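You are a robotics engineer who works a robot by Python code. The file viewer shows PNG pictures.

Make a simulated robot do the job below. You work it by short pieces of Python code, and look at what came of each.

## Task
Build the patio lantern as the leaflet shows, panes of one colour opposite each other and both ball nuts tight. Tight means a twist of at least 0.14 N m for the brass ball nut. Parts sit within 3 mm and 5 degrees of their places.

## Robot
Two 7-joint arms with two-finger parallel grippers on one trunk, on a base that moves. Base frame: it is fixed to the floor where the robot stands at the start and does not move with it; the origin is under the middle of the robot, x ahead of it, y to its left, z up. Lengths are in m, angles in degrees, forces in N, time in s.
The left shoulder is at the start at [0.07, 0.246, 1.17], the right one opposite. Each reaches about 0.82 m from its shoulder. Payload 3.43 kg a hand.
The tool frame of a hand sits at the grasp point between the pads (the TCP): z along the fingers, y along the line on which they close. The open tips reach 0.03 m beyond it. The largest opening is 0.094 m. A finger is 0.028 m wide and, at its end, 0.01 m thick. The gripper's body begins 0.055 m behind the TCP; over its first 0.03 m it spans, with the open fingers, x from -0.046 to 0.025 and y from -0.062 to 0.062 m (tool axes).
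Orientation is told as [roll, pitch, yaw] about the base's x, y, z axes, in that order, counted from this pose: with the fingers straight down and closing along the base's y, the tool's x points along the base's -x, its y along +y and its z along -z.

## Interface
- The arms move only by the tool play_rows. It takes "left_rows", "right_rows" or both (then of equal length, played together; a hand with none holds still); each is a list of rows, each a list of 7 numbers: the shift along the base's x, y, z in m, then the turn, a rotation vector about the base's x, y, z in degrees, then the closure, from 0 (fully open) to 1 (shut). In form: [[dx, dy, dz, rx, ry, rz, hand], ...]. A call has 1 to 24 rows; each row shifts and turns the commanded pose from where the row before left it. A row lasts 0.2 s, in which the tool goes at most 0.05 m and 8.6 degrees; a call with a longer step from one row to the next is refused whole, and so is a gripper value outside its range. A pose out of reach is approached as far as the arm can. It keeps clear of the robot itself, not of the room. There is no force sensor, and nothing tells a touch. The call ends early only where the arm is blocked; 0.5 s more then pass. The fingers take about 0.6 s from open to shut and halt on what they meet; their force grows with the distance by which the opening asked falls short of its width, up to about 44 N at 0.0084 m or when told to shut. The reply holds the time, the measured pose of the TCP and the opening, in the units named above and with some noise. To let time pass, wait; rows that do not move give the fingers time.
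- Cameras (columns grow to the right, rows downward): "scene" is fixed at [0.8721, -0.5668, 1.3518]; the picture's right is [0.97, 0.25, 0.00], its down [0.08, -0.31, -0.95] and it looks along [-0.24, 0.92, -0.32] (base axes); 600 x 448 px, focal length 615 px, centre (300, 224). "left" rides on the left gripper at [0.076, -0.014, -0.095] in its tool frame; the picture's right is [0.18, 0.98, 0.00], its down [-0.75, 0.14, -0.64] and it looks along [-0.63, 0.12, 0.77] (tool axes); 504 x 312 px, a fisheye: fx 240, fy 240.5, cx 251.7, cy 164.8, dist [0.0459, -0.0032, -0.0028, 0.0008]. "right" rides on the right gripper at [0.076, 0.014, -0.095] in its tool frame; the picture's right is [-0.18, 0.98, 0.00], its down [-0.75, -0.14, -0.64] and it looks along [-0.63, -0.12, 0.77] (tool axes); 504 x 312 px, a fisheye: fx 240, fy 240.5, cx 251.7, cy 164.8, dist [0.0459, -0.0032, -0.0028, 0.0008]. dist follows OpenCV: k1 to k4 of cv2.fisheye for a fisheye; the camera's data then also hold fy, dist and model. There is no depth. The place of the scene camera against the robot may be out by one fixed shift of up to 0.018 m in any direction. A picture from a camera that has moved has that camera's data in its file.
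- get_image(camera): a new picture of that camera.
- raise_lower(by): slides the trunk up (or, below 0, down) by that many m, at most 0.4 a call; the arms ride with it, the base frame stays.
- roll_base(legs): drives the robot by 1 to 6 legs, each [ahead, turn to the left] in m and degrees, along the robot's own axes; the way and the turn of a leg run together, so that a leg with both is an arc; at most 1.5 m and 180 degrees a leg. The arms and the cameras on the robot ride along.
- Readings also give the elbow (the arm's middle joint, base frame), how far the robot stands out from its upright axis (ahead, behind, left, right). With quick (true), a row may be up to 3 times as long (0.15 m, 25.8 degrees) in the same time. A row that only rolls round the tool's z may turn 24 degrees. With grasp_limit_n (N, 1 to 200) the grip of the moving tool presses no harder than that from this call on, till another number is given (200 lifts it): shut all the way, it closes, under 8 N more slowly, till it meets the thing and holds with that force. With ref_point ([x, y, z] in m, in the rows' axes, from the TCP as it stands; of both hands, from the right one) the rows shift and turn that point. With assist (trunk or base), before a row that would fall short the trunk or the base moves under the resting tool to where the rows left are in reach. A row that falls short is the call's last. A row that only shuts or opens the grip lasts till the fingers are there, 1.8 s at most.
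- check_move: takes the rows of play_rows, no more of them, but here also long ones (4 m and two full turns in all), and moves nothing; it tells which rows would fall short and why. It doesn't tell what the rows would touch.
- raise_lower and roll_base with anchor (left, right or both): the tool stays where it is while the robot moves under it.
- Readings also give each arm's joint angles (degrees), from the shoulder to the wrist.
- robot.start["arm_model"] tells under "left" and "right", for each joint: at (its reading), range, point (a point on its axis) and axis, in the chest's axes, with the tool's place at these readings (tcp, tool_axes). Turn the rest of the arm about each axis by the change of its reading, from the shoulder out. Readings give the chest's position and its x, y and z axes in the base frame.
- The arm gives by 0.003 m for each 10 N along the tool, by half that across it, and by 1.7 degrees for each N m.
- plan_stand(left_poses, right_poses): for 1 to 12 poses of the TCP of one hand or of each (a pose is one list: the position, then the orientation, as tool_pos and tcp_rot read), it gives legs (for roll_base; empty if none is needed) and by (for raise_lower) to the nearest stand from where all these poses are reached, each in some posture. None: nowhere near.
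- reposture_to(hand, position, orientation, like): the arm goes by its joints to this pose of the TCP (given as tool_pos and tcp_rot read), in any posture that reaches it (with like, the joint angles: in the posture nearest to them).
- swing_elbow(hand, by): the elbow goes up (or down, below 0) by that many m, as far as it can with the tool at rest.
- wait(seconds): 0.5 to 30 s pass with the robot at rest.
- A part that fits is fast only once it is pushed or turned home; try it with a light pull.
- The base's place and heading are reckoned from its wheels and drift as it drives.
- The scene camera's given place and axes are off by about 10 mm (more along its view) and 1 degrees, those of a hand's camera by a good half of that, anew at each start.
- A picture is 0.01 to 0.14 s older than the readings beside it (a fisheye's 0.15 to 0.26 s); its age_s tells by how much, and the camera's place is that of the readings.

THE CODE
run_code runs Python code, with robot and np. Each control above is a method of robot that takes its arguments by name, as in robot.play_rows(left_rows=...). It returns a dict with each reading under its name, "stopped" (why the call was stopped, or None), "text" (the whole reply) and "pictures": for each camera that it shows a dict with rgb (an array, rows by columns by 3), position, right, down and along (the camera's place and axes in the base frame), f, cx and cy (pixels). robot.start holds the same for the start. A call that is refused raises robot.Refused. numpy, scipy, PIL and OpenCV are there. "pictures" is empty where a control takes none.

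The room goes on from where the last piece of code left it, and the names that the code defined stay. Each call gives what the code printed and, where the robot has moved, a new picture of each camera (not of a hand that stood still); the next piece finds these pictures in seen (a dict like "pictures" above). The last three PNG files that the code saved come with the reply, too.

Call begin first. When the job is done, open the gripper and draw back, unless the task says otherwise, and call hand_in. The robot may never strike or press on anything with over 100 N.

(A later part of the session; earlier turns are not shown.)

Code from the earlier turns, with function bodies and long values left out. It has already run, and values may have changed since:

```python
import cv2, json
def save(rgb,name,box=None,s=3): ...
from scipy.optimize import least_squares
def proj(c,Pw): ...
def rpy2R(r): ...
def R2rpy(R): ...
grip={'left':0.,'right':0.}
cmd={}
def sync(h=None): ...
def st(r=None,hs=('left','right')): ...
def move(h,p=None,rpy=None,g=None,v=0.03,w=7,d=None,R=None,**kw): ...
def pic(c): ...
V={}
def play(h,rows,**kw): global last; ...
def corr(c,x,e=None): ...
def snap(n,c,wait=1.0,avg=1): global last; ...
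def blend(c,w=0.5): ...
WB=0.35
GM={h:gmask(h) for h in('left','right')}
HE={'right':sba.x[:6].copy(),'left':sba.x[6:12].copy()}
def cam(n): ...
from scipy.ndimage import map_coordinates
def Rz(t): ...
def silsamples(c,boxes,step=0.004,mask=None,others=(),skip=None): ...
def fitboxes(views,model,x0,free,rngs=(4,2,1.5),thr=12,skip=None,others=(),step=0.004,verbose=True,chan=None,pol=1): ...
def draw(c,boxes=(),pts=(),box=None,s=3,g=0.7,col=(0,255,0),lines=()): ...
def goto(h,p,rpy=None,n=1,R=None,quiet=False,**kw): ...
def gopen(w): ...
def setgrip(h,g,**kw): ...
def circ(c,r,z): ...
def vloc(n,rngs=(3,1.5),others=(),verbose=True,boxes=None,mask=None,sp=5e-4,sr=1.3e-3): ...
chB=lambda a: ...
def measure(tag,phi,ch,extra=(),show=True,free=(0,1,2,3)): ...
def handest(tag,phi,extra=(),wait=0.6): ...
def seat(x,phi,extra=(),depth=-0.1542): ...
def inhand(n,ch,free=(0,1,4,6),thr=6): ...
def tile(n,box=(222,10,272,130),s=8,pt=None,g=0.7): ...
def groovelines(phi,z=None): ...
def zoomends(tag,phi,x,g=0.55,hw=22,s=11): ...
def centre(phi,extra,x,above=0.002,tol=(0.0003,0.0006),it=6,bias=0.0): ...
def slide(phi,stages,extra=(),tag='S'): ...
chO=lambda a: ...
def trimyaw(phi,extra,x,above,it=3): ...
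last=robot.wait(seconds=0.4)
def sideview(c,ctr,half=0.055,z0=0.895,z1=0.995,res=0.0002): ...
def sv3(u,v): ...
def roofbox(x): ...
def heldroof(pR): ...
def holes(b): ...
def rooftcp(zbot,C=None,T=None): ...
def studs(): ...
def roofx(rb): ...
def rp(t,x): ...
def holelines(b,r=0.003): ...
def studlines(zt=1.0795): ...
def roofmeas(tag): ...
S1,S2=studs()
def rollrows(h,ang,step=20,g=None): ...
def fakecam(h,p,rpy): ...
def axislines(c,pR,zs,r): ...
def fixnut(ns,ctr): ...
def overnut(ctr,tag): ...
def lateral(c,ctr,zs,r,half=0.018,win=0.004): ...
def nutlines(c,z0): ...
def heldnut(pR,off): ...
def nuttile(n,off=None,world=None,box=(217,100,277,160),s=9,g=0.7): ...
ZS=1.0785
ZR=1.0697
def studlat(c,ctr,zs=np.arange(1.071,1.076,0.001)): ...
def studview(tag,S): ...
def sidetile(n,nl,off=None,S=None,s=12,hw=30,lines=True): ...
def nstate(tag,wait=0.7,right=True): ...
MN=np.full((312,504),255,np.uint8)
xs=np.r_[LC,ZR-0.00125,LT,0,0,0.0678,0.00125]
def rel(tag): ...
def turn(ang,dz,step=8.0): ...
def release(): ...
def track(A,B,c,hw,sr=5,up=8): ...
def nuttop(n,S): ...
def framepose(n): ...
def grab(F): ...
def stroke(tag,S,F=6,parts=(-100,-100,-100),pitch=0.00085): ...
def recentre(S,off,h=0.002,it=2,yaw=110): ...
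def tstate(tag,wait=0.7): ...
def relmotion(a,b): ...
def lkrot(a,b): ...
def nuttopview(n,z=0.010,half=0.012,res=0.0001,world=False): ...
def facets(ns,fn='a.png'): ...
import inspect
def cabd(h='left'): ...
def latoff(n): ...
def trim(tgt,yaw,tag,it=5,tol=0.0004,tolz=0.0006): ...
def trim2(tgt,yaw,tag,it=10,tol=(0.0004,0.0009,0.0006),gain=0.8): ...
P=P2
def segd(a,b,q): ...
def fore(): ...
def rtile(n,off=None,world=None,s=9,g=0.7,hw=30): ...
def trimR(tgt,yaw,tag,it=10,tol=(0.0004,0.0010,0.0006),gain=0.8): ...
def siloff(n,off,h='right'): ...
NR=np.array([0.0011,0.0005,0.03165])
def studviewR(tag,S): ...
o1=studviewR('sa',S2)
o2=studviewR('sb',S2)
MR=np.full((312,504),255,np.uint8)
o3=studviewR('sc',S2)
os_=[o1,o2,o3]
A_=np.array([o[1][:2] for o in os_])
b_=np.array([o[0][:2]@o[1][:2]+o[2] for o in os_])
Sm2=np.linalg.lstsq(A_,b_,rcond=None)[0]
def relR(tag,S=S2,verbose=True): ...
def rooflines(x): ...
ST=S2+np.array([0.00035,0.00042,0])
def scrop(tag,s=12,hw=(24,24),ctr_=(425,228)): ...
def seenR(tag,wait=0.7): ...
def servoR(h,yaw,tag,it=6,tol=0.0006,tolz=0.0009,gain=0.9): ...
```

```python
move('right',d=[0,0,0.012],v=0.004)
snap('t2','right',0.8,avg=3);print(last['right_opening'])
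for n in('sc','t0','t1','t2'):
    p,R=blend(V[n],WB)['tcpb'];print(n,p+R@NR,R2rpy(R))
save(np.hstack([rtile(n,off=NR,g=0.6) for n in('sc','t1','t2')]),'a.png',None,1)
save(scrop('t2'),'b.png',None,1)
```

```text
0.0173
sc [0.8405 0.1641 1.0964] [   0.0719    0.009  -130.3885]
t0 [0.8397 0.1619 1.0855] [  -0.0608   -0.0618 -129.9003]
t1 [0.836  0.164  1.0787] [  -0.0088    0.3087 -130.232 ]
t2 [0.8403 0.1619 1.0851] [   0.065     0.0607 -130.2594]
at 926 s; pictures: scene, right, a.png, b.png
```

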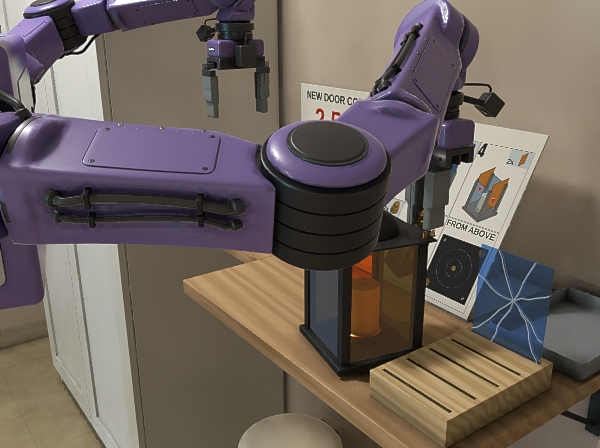

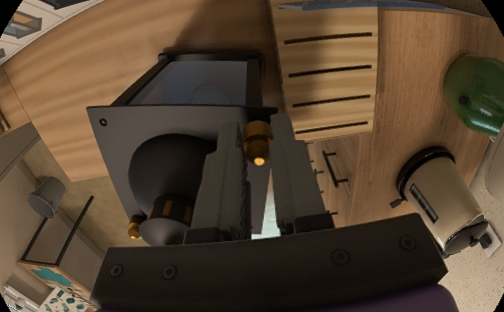

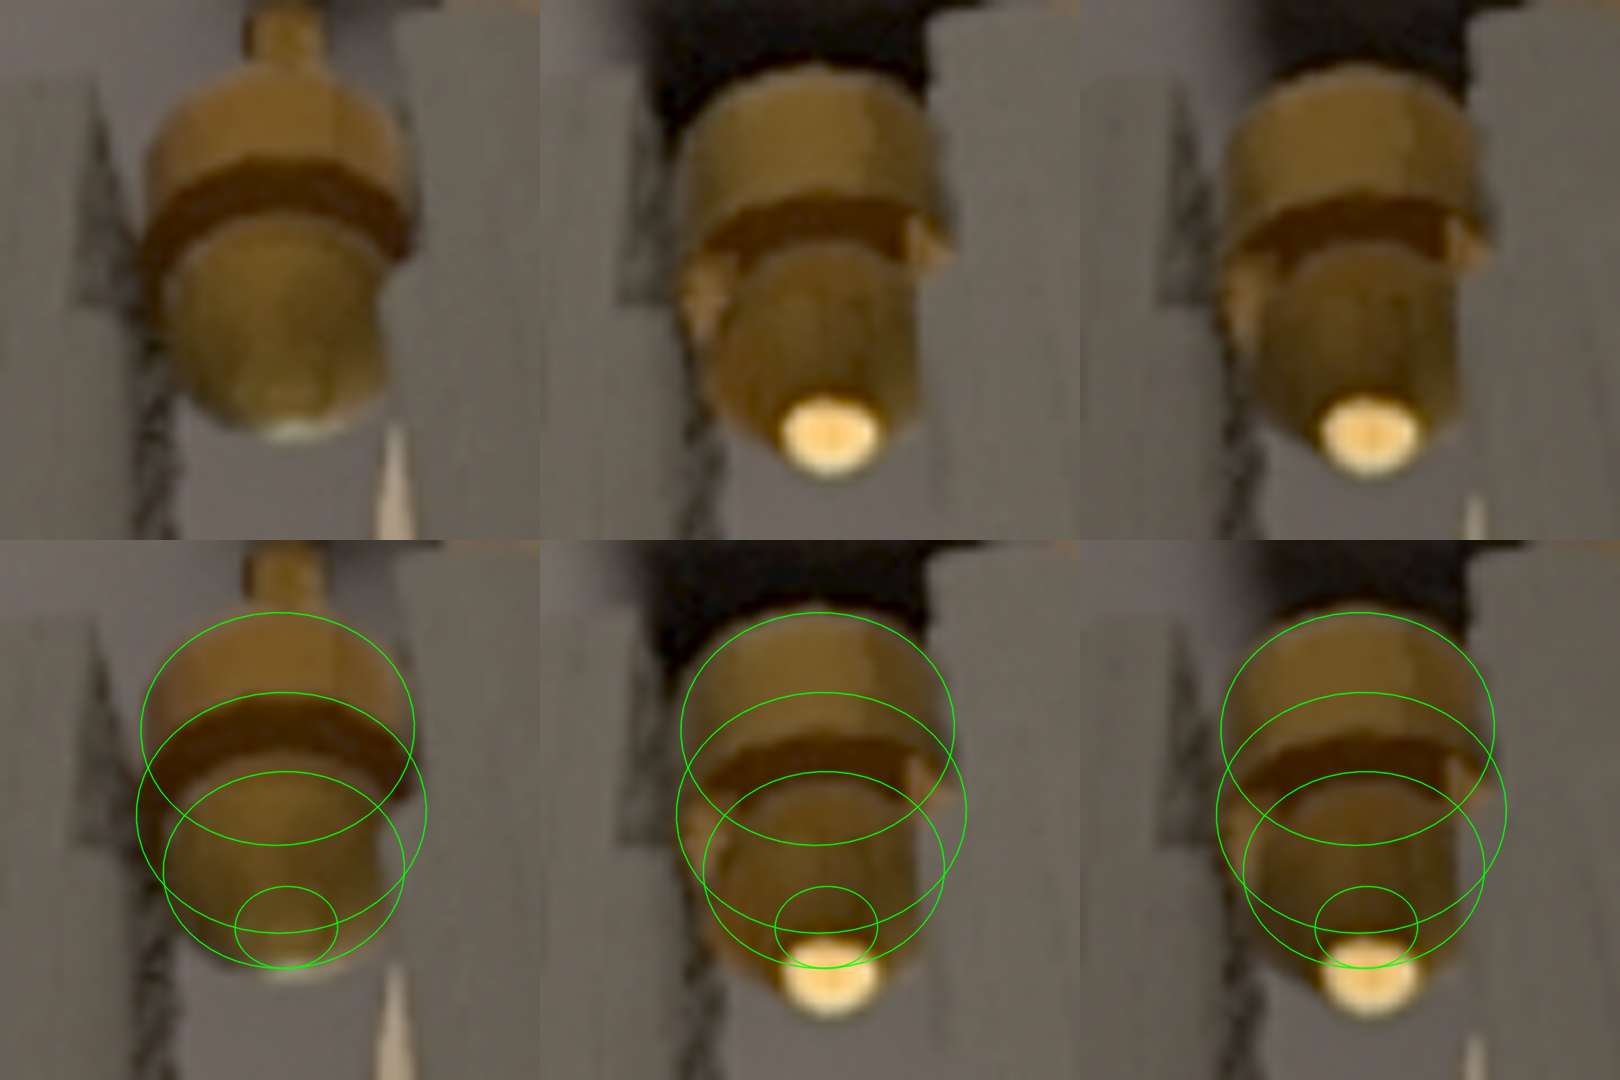

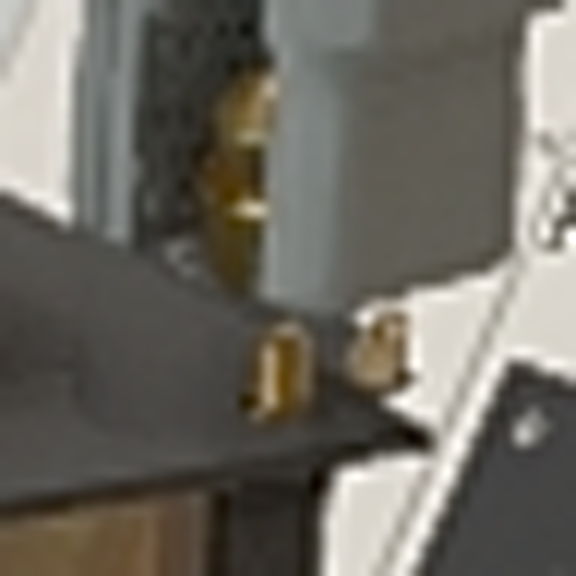

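```python
sync()
move('right',d=[0,0,0.09],v=0.02)
play('right',rollrows('right',-100))
move('right',[0.80,0.06,1.21],[0,0,120]);move('right',[0.62,0.10,1.22],[0,0,90]);move('right',[P[0],P[1],1.17],[0,0,50]);fore()
move('right',[P[0],P[1],0.96],[0,0,20]);fore()
goto('right',[P[0],P[1],0.939],[0,0,20],v=0.008,n=1);fore()
snap('d0','right',0.7,avg=2);p,R=blend(V['d0'],WB)['tcpb'];print(p,R2rpy(R),last['right_opening'])
save(np.hstack([rtile(n,off=NR,g=0.6) for n in('t2','d0')]),'a.png',None,1)
```

```text
elbow [ 0.6328 -0.0388  1.4153] forearm to knob 0.292 nut1 0.300 front-right corner 0.354
  elbow [0.6447 0.0114 1.3293] forearm to knob 0.182 nut1 0.146 front-right corner 0.233
 err [ 0.42 -0.51  0.43] [0.18 0.12 0.39]
  elbow [0.6452 0.0163 1.311 ] forearm to knob 0.175 nut1 0.133 front-right corner 0.220
[0.561  0.2822 0.9394] [-0.3312  0.1211 19.992 ] 0.0173
at 943 s; pictures: scene, right, a.png
```

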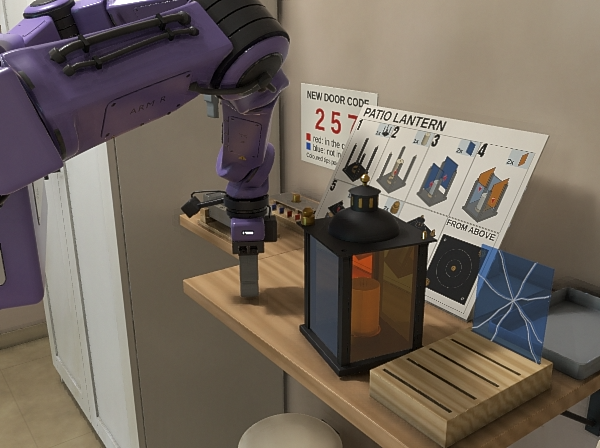

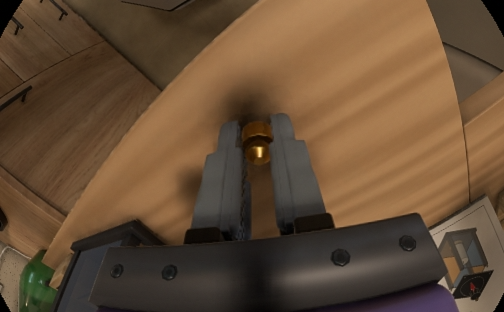

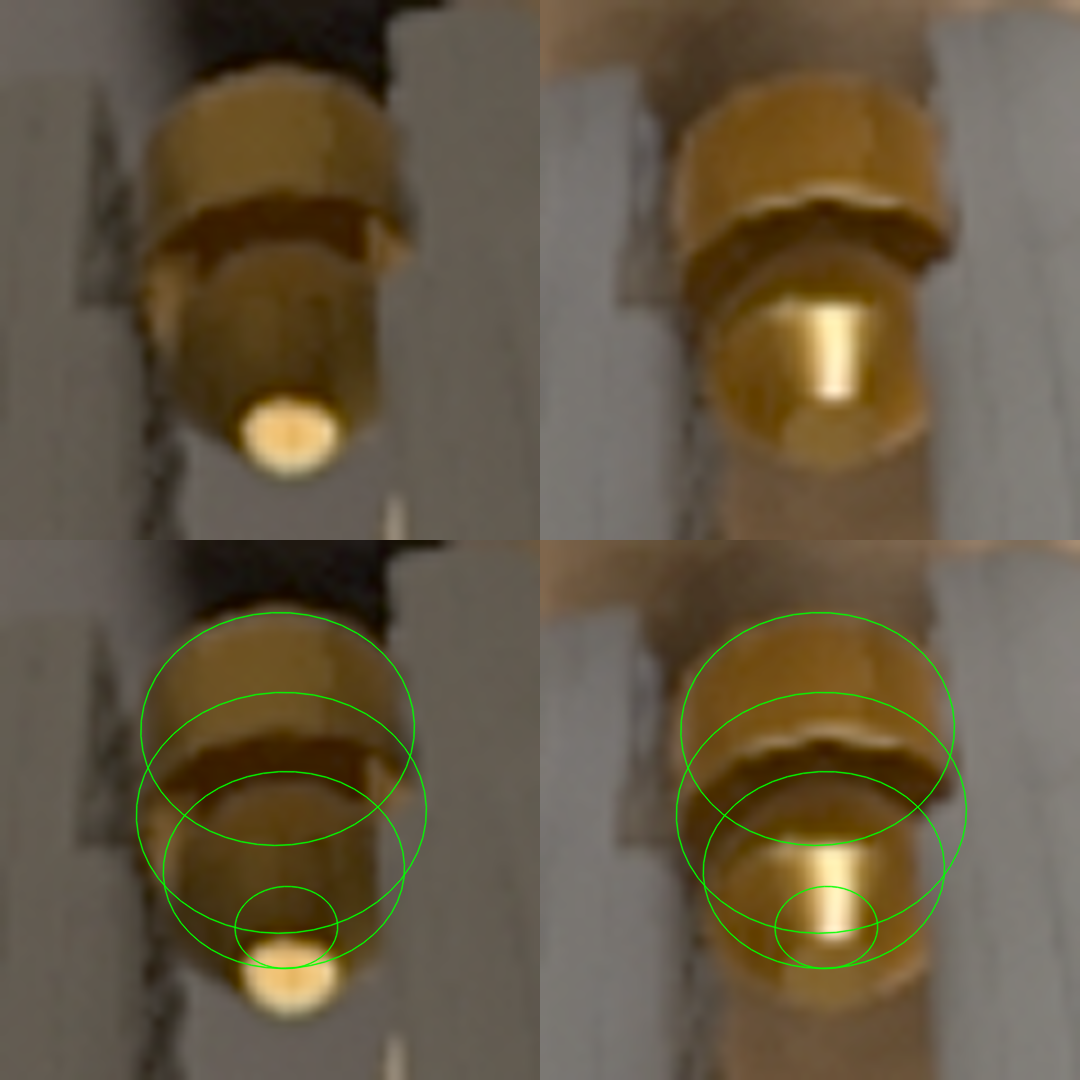

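```python
ns=['d0']
for i in range(7):
    p=blend(V[ns[-1]],WB)['tcpb'][0]
    if p[2]<0.9320: break
    move('right',d=[0,0,-max(min(p[2]-0.9315,0.002),0.0008)],v=0.002)
    ns.append('d%d'%(i+1));snap(ns[-1],'right',0.7,avg=2);p,R=blend(V[ns[-1]],WB)['tcpb'];print(p,R2rpy(R),last['right_opening'])
save(np.hstack([rtile(n,off=NR,g=0.6,s=5) for n in ns]),'a.png',None,1)
```

```text
[0.561  0.2828 0.9376] [-0.388   0.1014 19.9548] 0.0173
[0.561  0.2829 0.9359] [-0.3706  0.0857 19.9661] 0.0173
[0.5599 0.283  0.9334] [-0.3473  0.0469 20.0178] 0.0173
[0.5599 0.2831 0.9334] [-0.3362 -0.0124 19.8925] 0.0173
[0.56   0.2827 0.9327] [-0.2442 -0.0662 19.8548] 0.0173
[0.56   0.2829 0.9314] [-0.2323  0.0692 19.9014] 0.0173
at 951 s; pictures: scene, right
```

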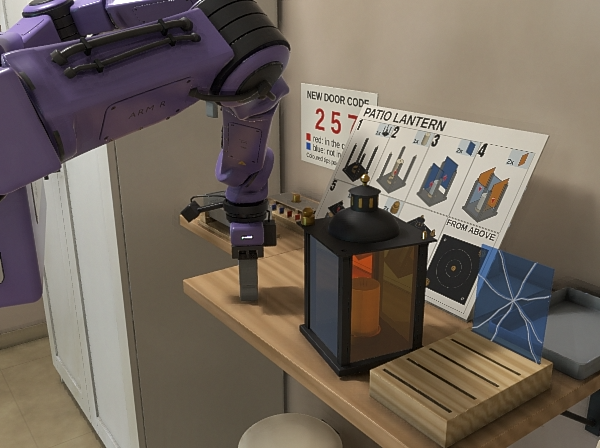

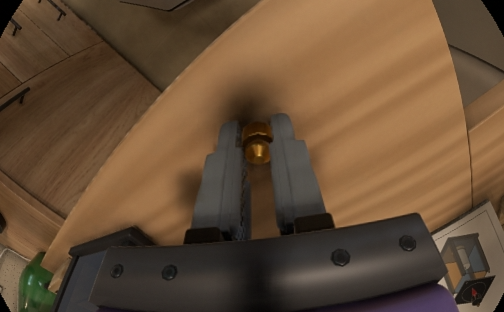

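```python
play('right',[[0,0,0,0,0,0,gopen(0.021)]]);robot.wait(seconds=0.5)
play('right',[[0,0,0,0,0,0,gopen(0.026)],[0,0,0,0,0,0,gopen(0.031)],[0,0,0,0,0,0,gopen(0.036)]])
snap('e0','right',0.8,avg=2);p,R=blend(V['e0'],WB)['tcpb'];print(p,R2rpy(R),last['right_opening'])
save(np.hstack([rtile(n,off=NR,g=0.6,s=6) for n in ['d3','d5','d6','e0']]),'c.png',None,1)
```

```text
[0.5608 0.2837 0.9301] [-0.0174 -0.0882 19.8995] 0.0362
at 954 s; pictures: scene, right, c.png
```

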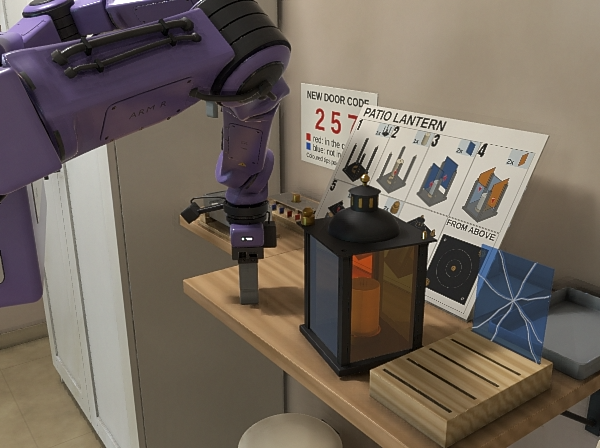

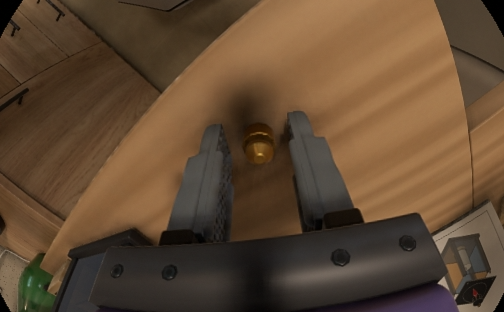

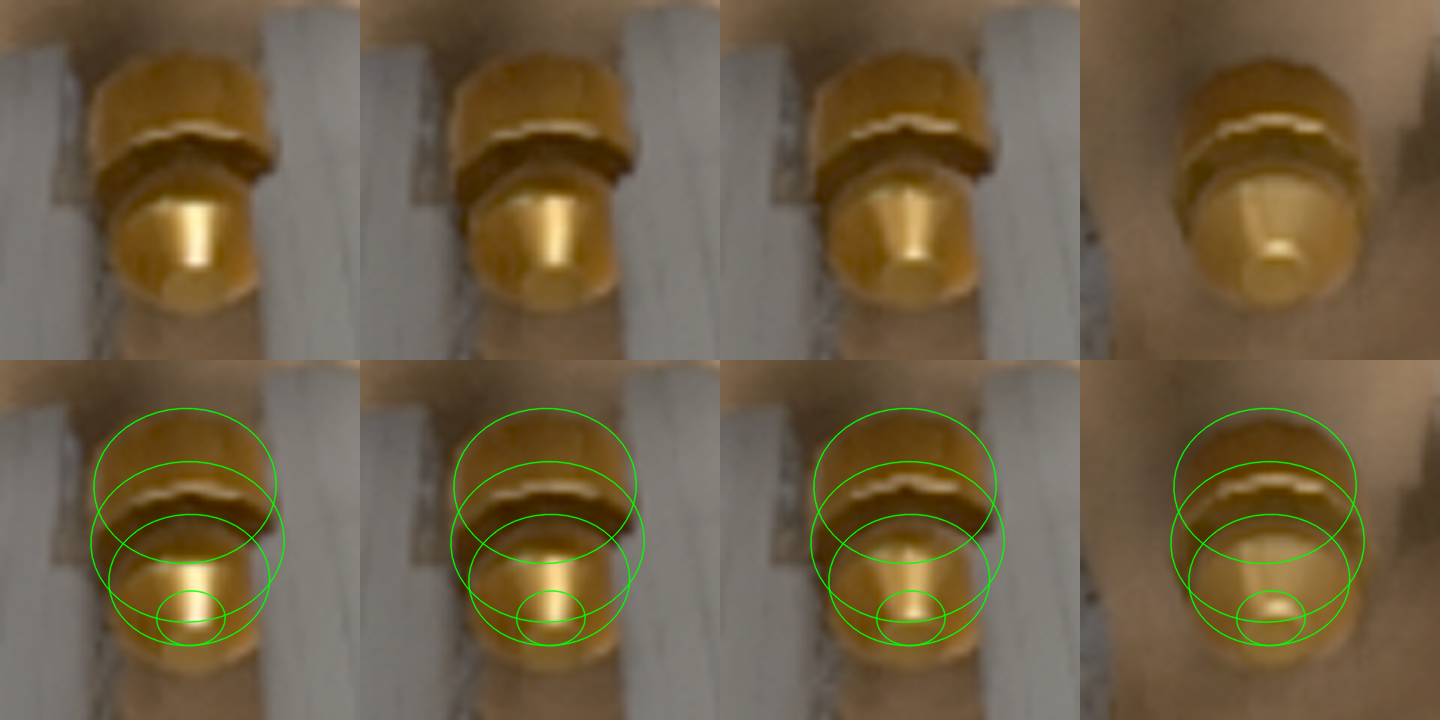

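```python
def latR(n,off):
    """lateral offset (tool y) of the nut from the body's near-bottom arc"""
    c=corr(blend(V[n],WB),HE['right']);p,R=blend(V[n],WB)['tcpb'];a=c['rgb'].astype(float);g=(a[...,2]+3)/(a[...,0]+3)
    cp=R.T@(c['position']-p);a0=np.arctan2((cp-off)[1],(cp-off)[0]);ts=np.arange(-0.003,0.004,0.00005);o=[];A_=[]
    for an in np.radians(np.arange(-60,61,7.5)):
        d=np.array([np.cos(a0+an),np.sin(a0+an),0])
        pr=map_coordinates(g,proj(c,np.array([p+R@(off+d*(0.009+t)) for t in ts]))[:,::-1].T,order=3)
        dd=pr[24:]-pr[:-24];o.append(ts[dd.argmax()+12]);A_.append(d[:2])
    A_=np.array(A_);o=np.array(o)
    s=least_squares(lambda x:(A_@x-o)*1e3,[0,0],loss='cauchy',f_scale=0.25,x_scale=1e-3)
    return s.x,np.median(np.abs(s.fun))
for n in('re','rf','rg'): x,m=latR(n,np.array([0,0,0.03165]));print(n,np.round(x*1e3,2),round(m,2))
Rt=rpy2R([0,0,20]);sync()
move('right',d=[0,0,0.0015],v=0.002)
for i in range(10):
    snap('e1','right',0.7,avg=2);p,R=blend(V['e1'],WB)['tcpb'];zt=p[2]-0.9003
    x,m=latR('e1',np.array([0,0,zt]));x=x-[0.0001,0.0005]
    print('dx %.2f dy %.2f ztool %.2f mad %.2f'%(x[0]*1e3,x[1]*1e3,zt*1e3,m),np.round(R2rpy(R),2))
    if abs(x[0])<0.0004 and 0.0305<zt<0.0318 and abs(x[1])<0.0009: print('ok');break
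    if i==9 or np.abs(x).max()>0.003: break
    cmd['right']=(p,R);move('right',p+0.8*Rt@np.array([x[0],x[1],zt-0.0313]),R=Rt,v=0.003)
save(rtile('e1',off=np.array([0,0.0005,zt])),'a.png',None,1)
```

```text
re [ 0.89 -0.88] 0.08
rf [1.41 0.68] 0.09
rg [0.94 0.86] 0.25
dx 0.84 dy 0.36 ztool 29.79 mad 0.10 [-0.02 -0.09 19.9 ]
dx 0.83 dy 0.06 ztool 30.87 mad 0.06 [ 0.   -0.07 19.92]
dx -0.13 dy -0.32 ztool 30.92 mad 0.07 [-0.   -0.06 19.89]
ok
at 957 s; pictures: scene, a.png
```

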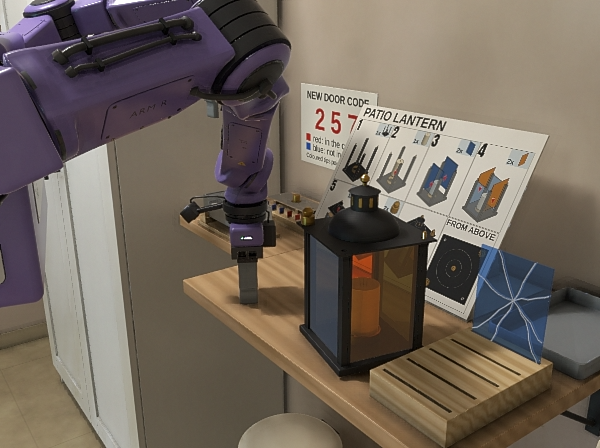

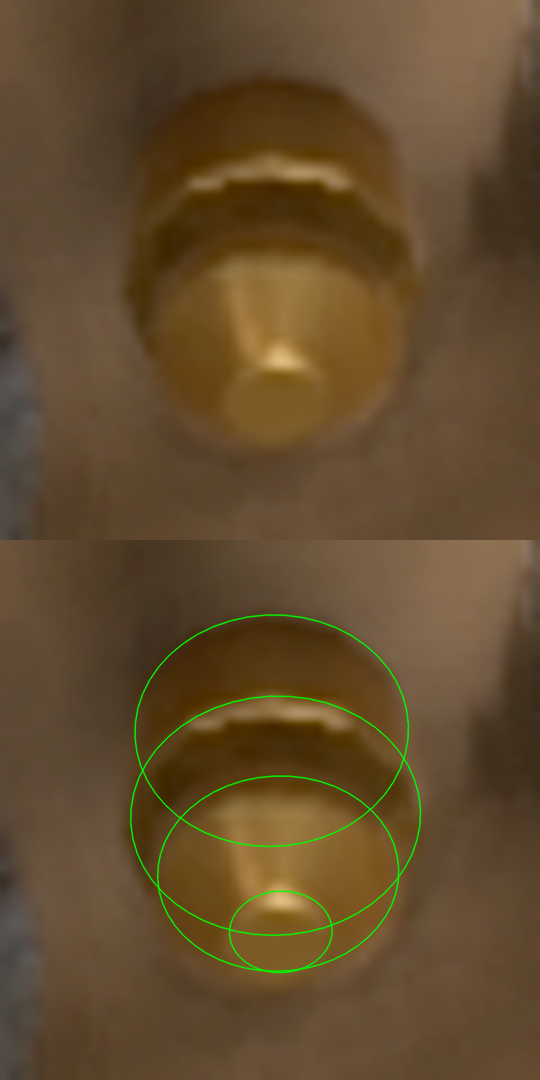

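```python
play('right',[[0,0,0,0,0,0,gopen(0.029)],[0,0,0,0,0,0,gopen(0.023)]])
print(setgrip('right',1.0,grasp_limit_n=20))
snap('e2','right',0.8,avg=2);p,R=blend(V['e2'],WB)['tcpb'];print(p)
x,m=latR('e2',np.array([0,0,0.031]));print(x*1e3,m)
move('right',d=[0,0,0.03],v=0.01)
snap('e3','right',0.8,avg=2);x2,m=latR('e3',np.array([0,0,0.031]));print(x2*1e3,m,last['right_opening'])
NR=np.array([(x[0]+x2[0])/2-0.0001,0.0005,0.031]);print(NR)
save(np.hstack([rtile(n,off=NR) for n in('e1','e2','e3')]),'a.png',None,1)
```

```text
0.0171
[0.5591 0.2834 0.9315]
[0.1726 0.714 ] 0.1820554664173405
[-0.1395  0.5434] 0.18441740478166516 0.0171
[-0.0001  0.0005  0.031 ]
at 962 s; pictures: scene, right, a.png
```

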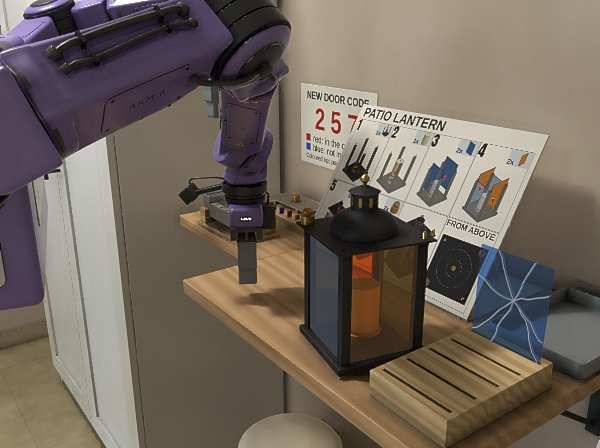

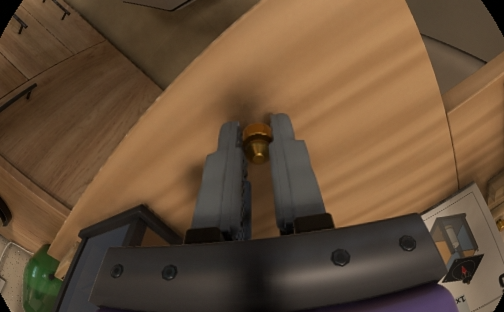

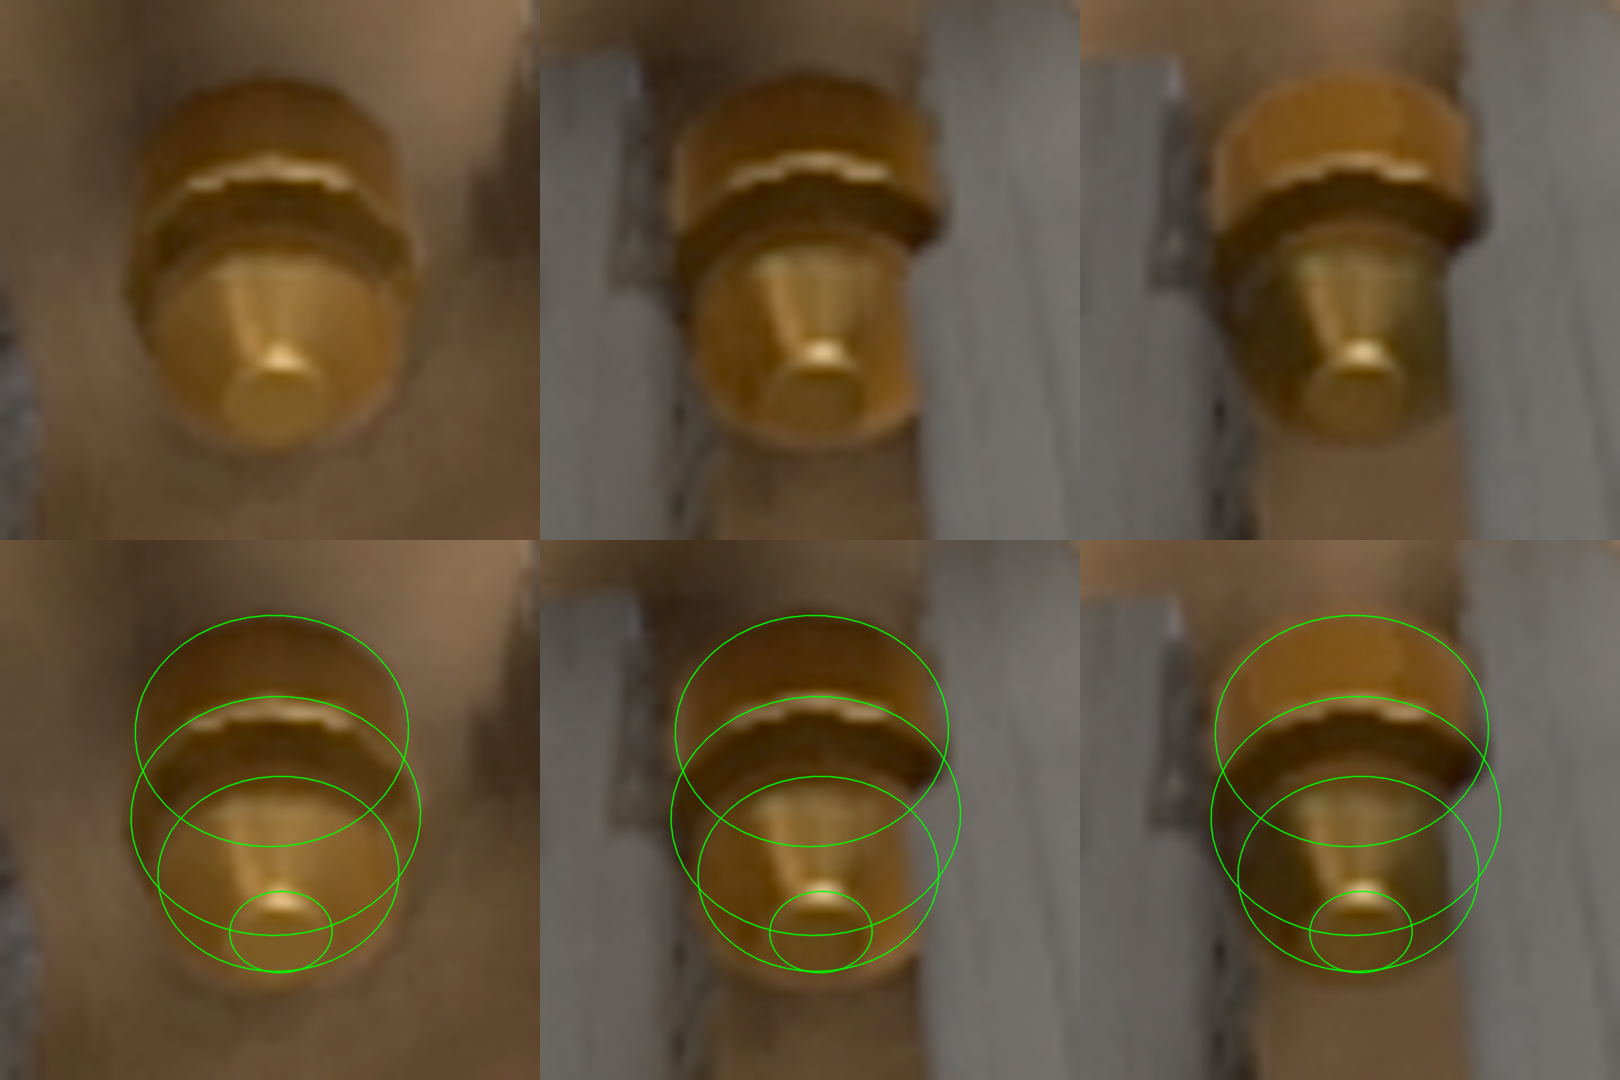

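```python
NR=np.array([0.0,0.0003,0.031])
move('right',[P[0],P[1],1.17],[0,0,60]);move('right',[0.62,0.10,1.22],[0,0,90]);move('right',[0.80,0.06,1.21],[0,0,70])
move('right',[Sm2[0],Sm2[1],1.19],[0,0,50],v=0.02)
move('right',[Sm2[0],Sm2[1],1.128],v=0.015);fore()
o1=studviewR('sd',S2)
play('right',rollrows('right',90));o2=studviewR('se',S2);fore();st(hs=['right'])
os_=[o1,o2]
A_=np.array([o[1][:2] for o in os_]);b_=np.array([o[0][:2]@o[1][:2]+o[2] for o in os_])
Sm3=np.linalg.lstsq(A_,b_,rcond=None)[0];print(Sm3,Sm2)
for n in('sd','se'):
    p,R=relR(n);nb=p+R@NR;ex,l=studlat(cam(n),nb);print('    stud vs S2 along',np.round(ex[:2],2),'%.2f'%(((nb-S2)[:2]@ex[:2]+l)*1e3))
save(np.hstack([o1[3],o2[3]]),'a.png',None,1)
```

```text
elbow [ 0.7577 -0.1637  1.3318] forearm to knob 0.189 nut1 0.274 front-right corner 0.261
sd nut bottom [0.8374 0.1618 1.0968] gap 18.3 stud is 0.85 mm toward [ 0.6706 -0.7419] model [1.3  0.92] [-0.1155  0.0653 49.8891]
se nut bottom [0.8376 0.1622 1.0959] gap 17.4 stud is 0.84 mm toward [0.7431 0.6691] model [1.13 0.51] [ -0.1698   0.0851 139.8692]
  elbow [ 0.7757 -0.1666  1.2833] forearm to knob 0.187 nut1 0.272 front-right corner 0.247
right [0.8373, 0.1627, 1.1274] [-0.2, 0.2, 139.9] open 0.0171 J [100.7, 29.7, 88.3, 78.8, -42.6, -117.0, -16.4] elb [0.7757, -0.1666, 1.2833]
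t 975.6 stopped None base [0.2952, -0.0549, 34.9] chest [0.2946, -0.0578, 1.2341]
[0.8389 0.162 ] [0.8385 0.1612]
 vloc n 58 mad 0.07 e [ 0.6   0.56 -0.45] [ 0.01 -0.01  0.5 ]
   seen: bottom above roof 26.65 xy [-1.13  0.15] rpy [-0.12  0.05 50.39]
    stud vs S2 along [ 0.68 -0.74] 0.02
 vloc n 67 mad 0.06 e [1.1  1.37 0.17] [0.01 0.01 0.57]
   seen: bottom above roof 26.44 xy [-0.61  0.37] rpy [ -0.18   0.07 140.44]
    stud vs S2 along [0.74 0.68] 0.63
at 976 s; pictures: scene, right, a.png
```

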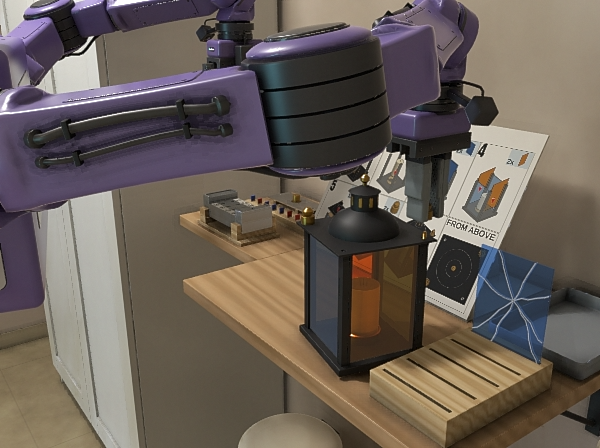

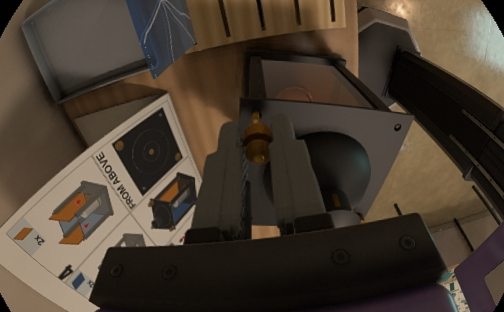

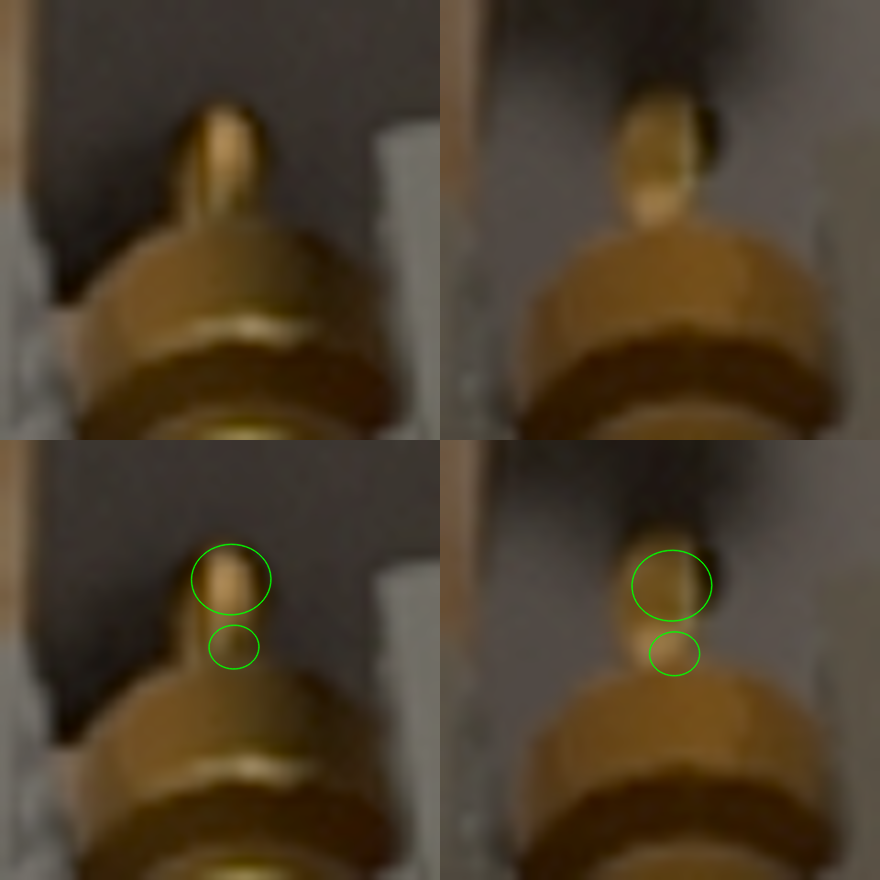

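```python
vs=[]
for n in('sd','se'):
    c=corr(blend(V[n],WB),HE['right']);c['mask']=MR;vs.append(c)
xsR=fitboxes(vs,roofbox,xs,[0,1,3]);print((xsR-xs)[:2]*1e3,np.degrees(xsR[3]-xs[3]))
dR=Rz(xsR[3]-xs[3]);STR=np.r_[xsR[:2],0]+dR@(np.r_[(S2+[0.00044,0.00041,0]-np.r_[xs[:2],0])]);print(STR,Sm3)
def seenR(tag,wait=0.7,snapit=True):
    if snapit: snap(tag,'right',wait,avg=2)
    pb,Rb=blend(V[tag],WB)['tcpb'];p,R=vloc(tag,boxes=roofbox(xsR),mask=MR,verbose=False,sp=5e-4,sr=0.7e-3,rngs=(2.5,1.5))
    nb=p+R@NR;nr=pb+Rb@NR
    print(tag,'h %.2f'%((nb[2]-ZR)*1e3),'xy',np.round((nb-STR)[:2]*1e3,2),'| read h %.2f'%((nr[2]-ZR)*1e3),'xy',np.round((nr-STR)[:2]*1e3,2),'rpy',np.round(R2rpy(Rb),2),'open',V[tag]['open'])
    return nb,nr,Rb
def servoR(h,yaw,tag,it=6,tol=0.0006,tolz=0.0009,gain=0.9):
    Rt=rpy2R([0,0,yaw])
    for i in range(it):
        nb,nr,Rb=seenR(tag)
        if np.abs(nb-nr).max()>0.002: print('fit and reading disagree');return False
        e=np.r_[STR[:2],ZR+h]-np.r_[nb[:2],min(nb[2],nr[2]+0.0005)]
        if np.linalg.norm(e[:2])<tol and abs(e[2])<tolz: return True
        if i==it-1: return False
        p0=cmd['right'][0];cmd['right']=(p0,Rb);move('right',p0+gain*e,R=Rt,v=0.004)
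for n in('sd','se'): seenR(n,snapit=False)
sync()
print(servoR(0.0135,140,'f0',it=4))
save(np.vstack([draw(cam('f0'),lines=rooflines(xsR),box=(150,50,450,250),s=4)]),'a.png',None,1)
save(scrop('f0'),'b.png',None,1)
```

```text
n 97 mad 0.067
[-0.1878 -0.03  ] -0.6504215899689714
[0.8389 0.1622 1.0795] [0.8389 0.162 ]
sd h 26.81 xy [-1.49 -0.22] | read h 27.07 xy [-1.42 -0.41] rpy [-0.12  0.07 49.89] open 0.0171
se h 26.34 xy [-1.14  0.05] | read h 26.25 xy [-1.25  0.  ] rpy [ -0.17   0.09 139.87] open 0.0171
f0 h 26.36 xy [-1.16  0.05] | read h 26.25 xy [-1.25  0.1 ] rpy [ -0.17   0.08 139.87] open 0.0171
f0 h 15.36 xy [ 0.59 -0.3 ] | read h 15.22 xy [ 0.75 -0.42] rpy [ -0.16   0.1  139.89] open 0.0171
f0 h 13.47 xy [-0.32  0.07] | read h 14.04 xy [-0.5  -0.32] rpy [  0.26  -0.24 140.38] open 0.0171
True
at 979 s; pictures: scene, right, a.png, b.png
```

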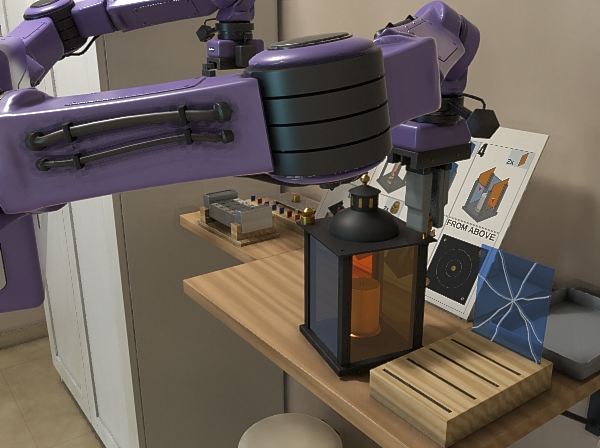

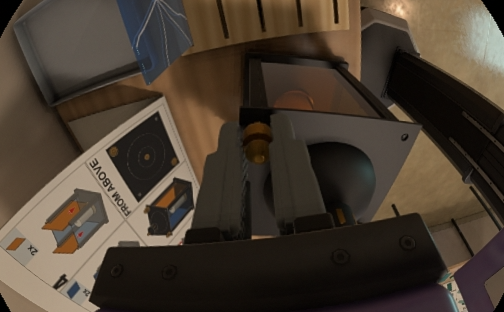

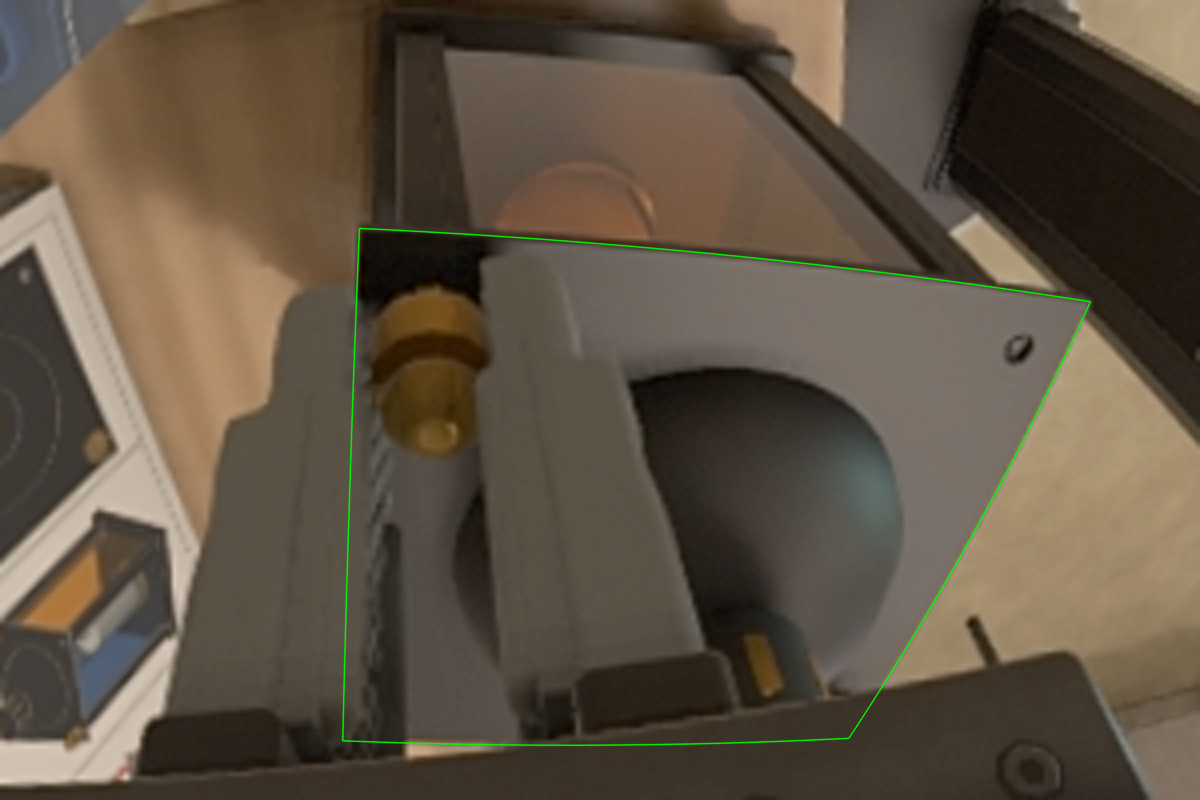

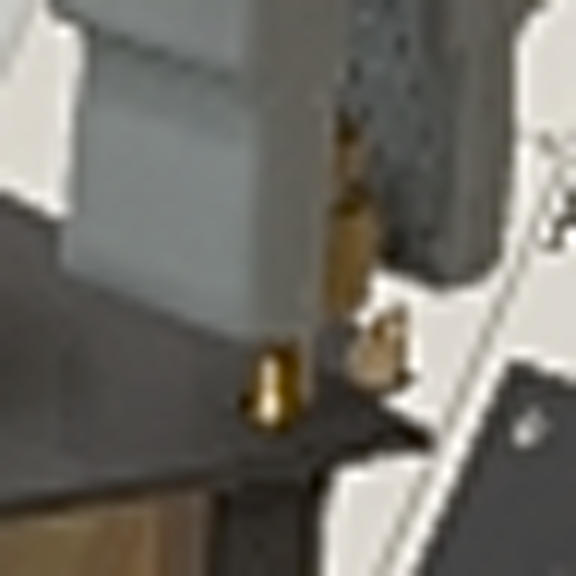

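```python
def inhand(n,ref='f0'):
    a=V[ref]['rgb'][128:162,247:269,0].astype(np.float32);b=V[n]['rgb'][128:162,247:269,0].astype(np.float32)
    W=np.eye(2,3,dtype=np.float32)
    try: cc,W=cv2.findTransformECC(a,b,W,cv2.MOTION_TRANSLATION,(3,100,1e-5),None,1)
    except Exception: return np.array([9,9]),0
    return np.round(W[:,2],2),round(cc,3)
ns=['f0'];hprev=0.0135;nb=np.r_[STR[:2]+[-0.00032,0.00007],ZR+0.0135]
for i in range(8):
    e=(STR-nb)[:2];h=nb[2]-ZR
    if h<0.0046: break
    if h>0.0075 and h<0.0115 and np.linalg.norm(e)>0.0008: dz=0
    else: dz=-min(0.0017,h-0.0038)
    c_=0.7*e if h>0.0075 else 0*e
    move('right',d=[c_[0],c_[1],dz],v=0.002)
    ns.append('g%d'%i);nb,nr,Rb=seenR(ns[-1]);sh,cc=inhand(ns[-1]);print('   in hand',sh,cc)
    if np.abs(nb-nr).max()>0.002 or np.abs(sh).max()>0.6: print('stop');break
save(np.hstack([rtile(n,off=NR,g=0.6,s=4) for n in ns]),'a.png',None,1)
save(scrop('g'),'b.png',None,1)
```

```text
g0 h 11.63 xy [-0.93  0.08] | read h 11.52 xy [-0.78 -0.27] rpy [  0.23  -0.26 140.32] open 0.0171
   in hand [-0.06  0.03] 0.997
g1 h 10.02 xy [-0.48 -0.41] | read h 9.79 xy [ 0.09 -0.74] rpy [  0.28  -0.23 140.35] open 0.0171
   in hand [0.04 0.01] 0.997
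g2 h 7.36 xy [-0.52  0.32] | read h 8.67 xy [-0.59 -0.01] rpy [  0.25  -0.19 140.38] open 0.0171
   in hand [-0.02 -0.05] 0.994
g3 h 5.96 xy [-0.52  0.51] | read h 7.20 xy [-0.6  0.1] rpy [  0.25  -0.26 140.38] open 0.0171
   in hand [ 0.02 -0.09] 0.986
g4 h 4.92 xy [0.56 0.33] | read h 5.00 xy [-0.91  0.81] rpy [  0.35  -0.28 140.34] open 0.0171
   in hand [-0.03 -0.1 ] 0.97
g5 h 2.81 xy [-0.89  0.05] | read h 2.56 xy [-0.59 -0.35] rpy [  0.26  -0.25 140.39] open 0.0169
   in hand [ 0.17 -0.22] 0.901
at 986 s; pictures: scene, right, a.png, b.png
```

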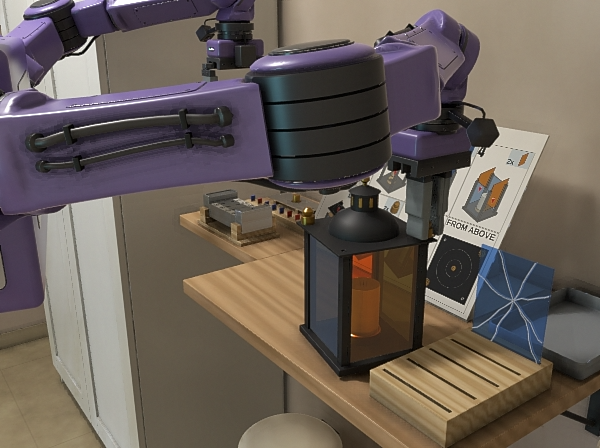

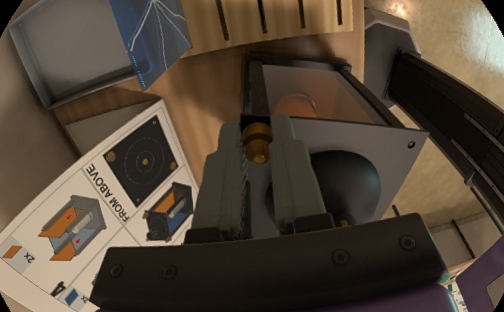

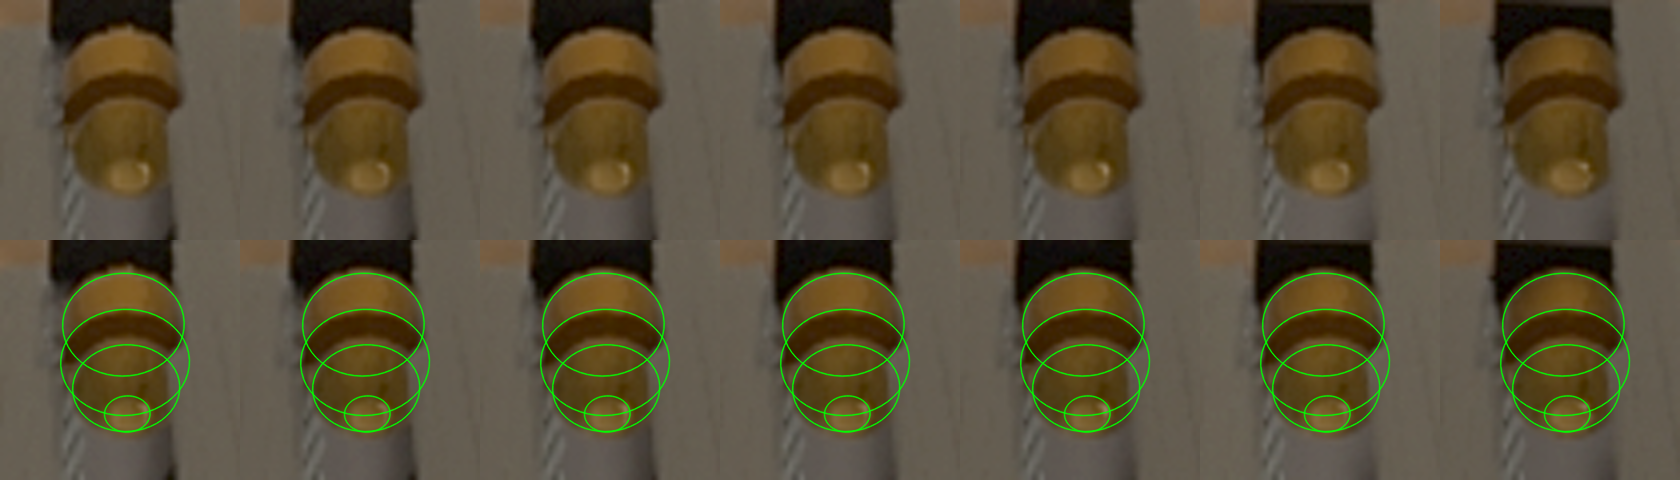

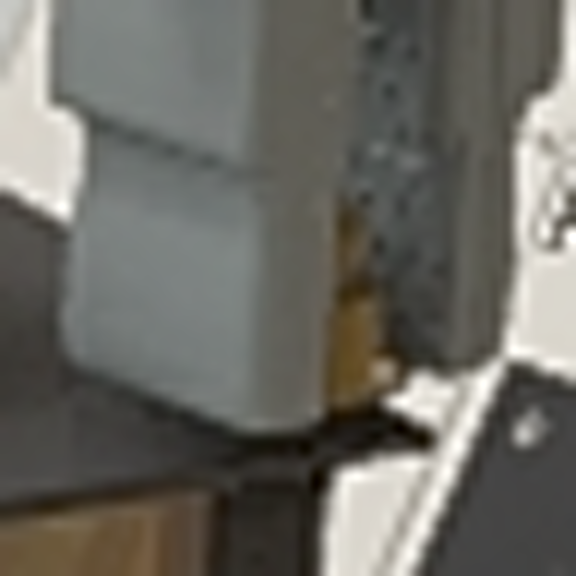

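```python
def sc2(k=2): return np.mean([pic('scene')['rgb'] for i in range(k)],0).astype(np.float32)
SREF=sc2(3)
def patch(img,ref,c_,hw=12):
    x_,y_=c_;a=ref[y_-hw:y_+hw,x_-hw:x_+hw,0];b=img[y_-hw:y_+hw,x_-hw:x_+hw,0]
    W=np.eye(2,3,dtype=np.float32)
    try: cc,W=cv2.findTransformECC(np.ascontiguousarray(a),np.ascontiguousarray(b),W,cv2.MOTION_TRANSLATION,(3,100,1e-5),None,3)
    except Exception: return np.array([9.,9.])
    return W[:,2]
def feet():
    im=sc2();o=np.array([patch(im,SREF,c_) for c_ in[(303,328),(341,373)]]);print('   feet px',np.round(o.ravel(),2));return np.abs(o).max()
def turnR(ang,dz,step=8.0):
    n=int(np.ceil(abs(ang)/step-1e-9))
    play('right',[[0,0,dz/n,0,0,ang/n,grip['right']] for i in range(n)])
ns=[]
for i,a in enumerate((-30,-50,-50,-50)):
    turnR(a,0.0008*a/360);ns.append('h%d'%i);seenR(ns[-1])
    if feet()>1.5: print('lantern moved');break
st(hs=['right']);fore()
save(np.hstack([rtile(n,off=NR,g=0.6,s=6) for n in ns]),'a.png',None,1)
save(scrop('h'),'b.png',None,1)
```

```text
h0 h 3.42 xy [-0.01  0.14] | read h 3.33 xy [-0.5   0.42] rpy [  0.26  -0.19 110.07] open 0.0169
   feet px [ 0.01  0.03 -0.02 -0.04]
h1 h 3.92 xy [0.29 0.18] | read h 3.98 xy [-0.89 -0.58] rpy [ 0.2  -0.12 60.41] open 0.0169
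   feet px [ 0.03  0.01  0.   -0.06]
h2 h 3.43 xy [0.14 0.25] | read h 3.39 xy [-0.23  1.43] rpy [ 0.21 -0.07 10.11] open 0.0169
   feet px [ 0.02  0.   -0.01 -0.04]
h3 h 3.61 xy [-0.17  0.42] | read h 3.50 xy [-0.38  0.88] rpy [  0.13  -0.12 -39.72] open 0.0169
   feet px [ 0.02  0.   -0.02 -0.12]
right [0.8373, 0.1635, 1.1038] [0.1, 0.0, -39.7] open 0.0169 J [121.8, 22.2, 52.2, 79.7, -29.8, -88.2, 143.1] elb [0.7425, -0.1522, 1.3682]
t 996.0 stopped None base [0.2952, -0.0549, 34.9] chest [0.2947, -0.057, 1.2373]
  elbow [ 0.7425 -0.1522  1.3682] forearm to knob 0.167 nut1 0.255 front-right corner 0.250
at 997 s; pictures: scene, right, a.png, b.png
```

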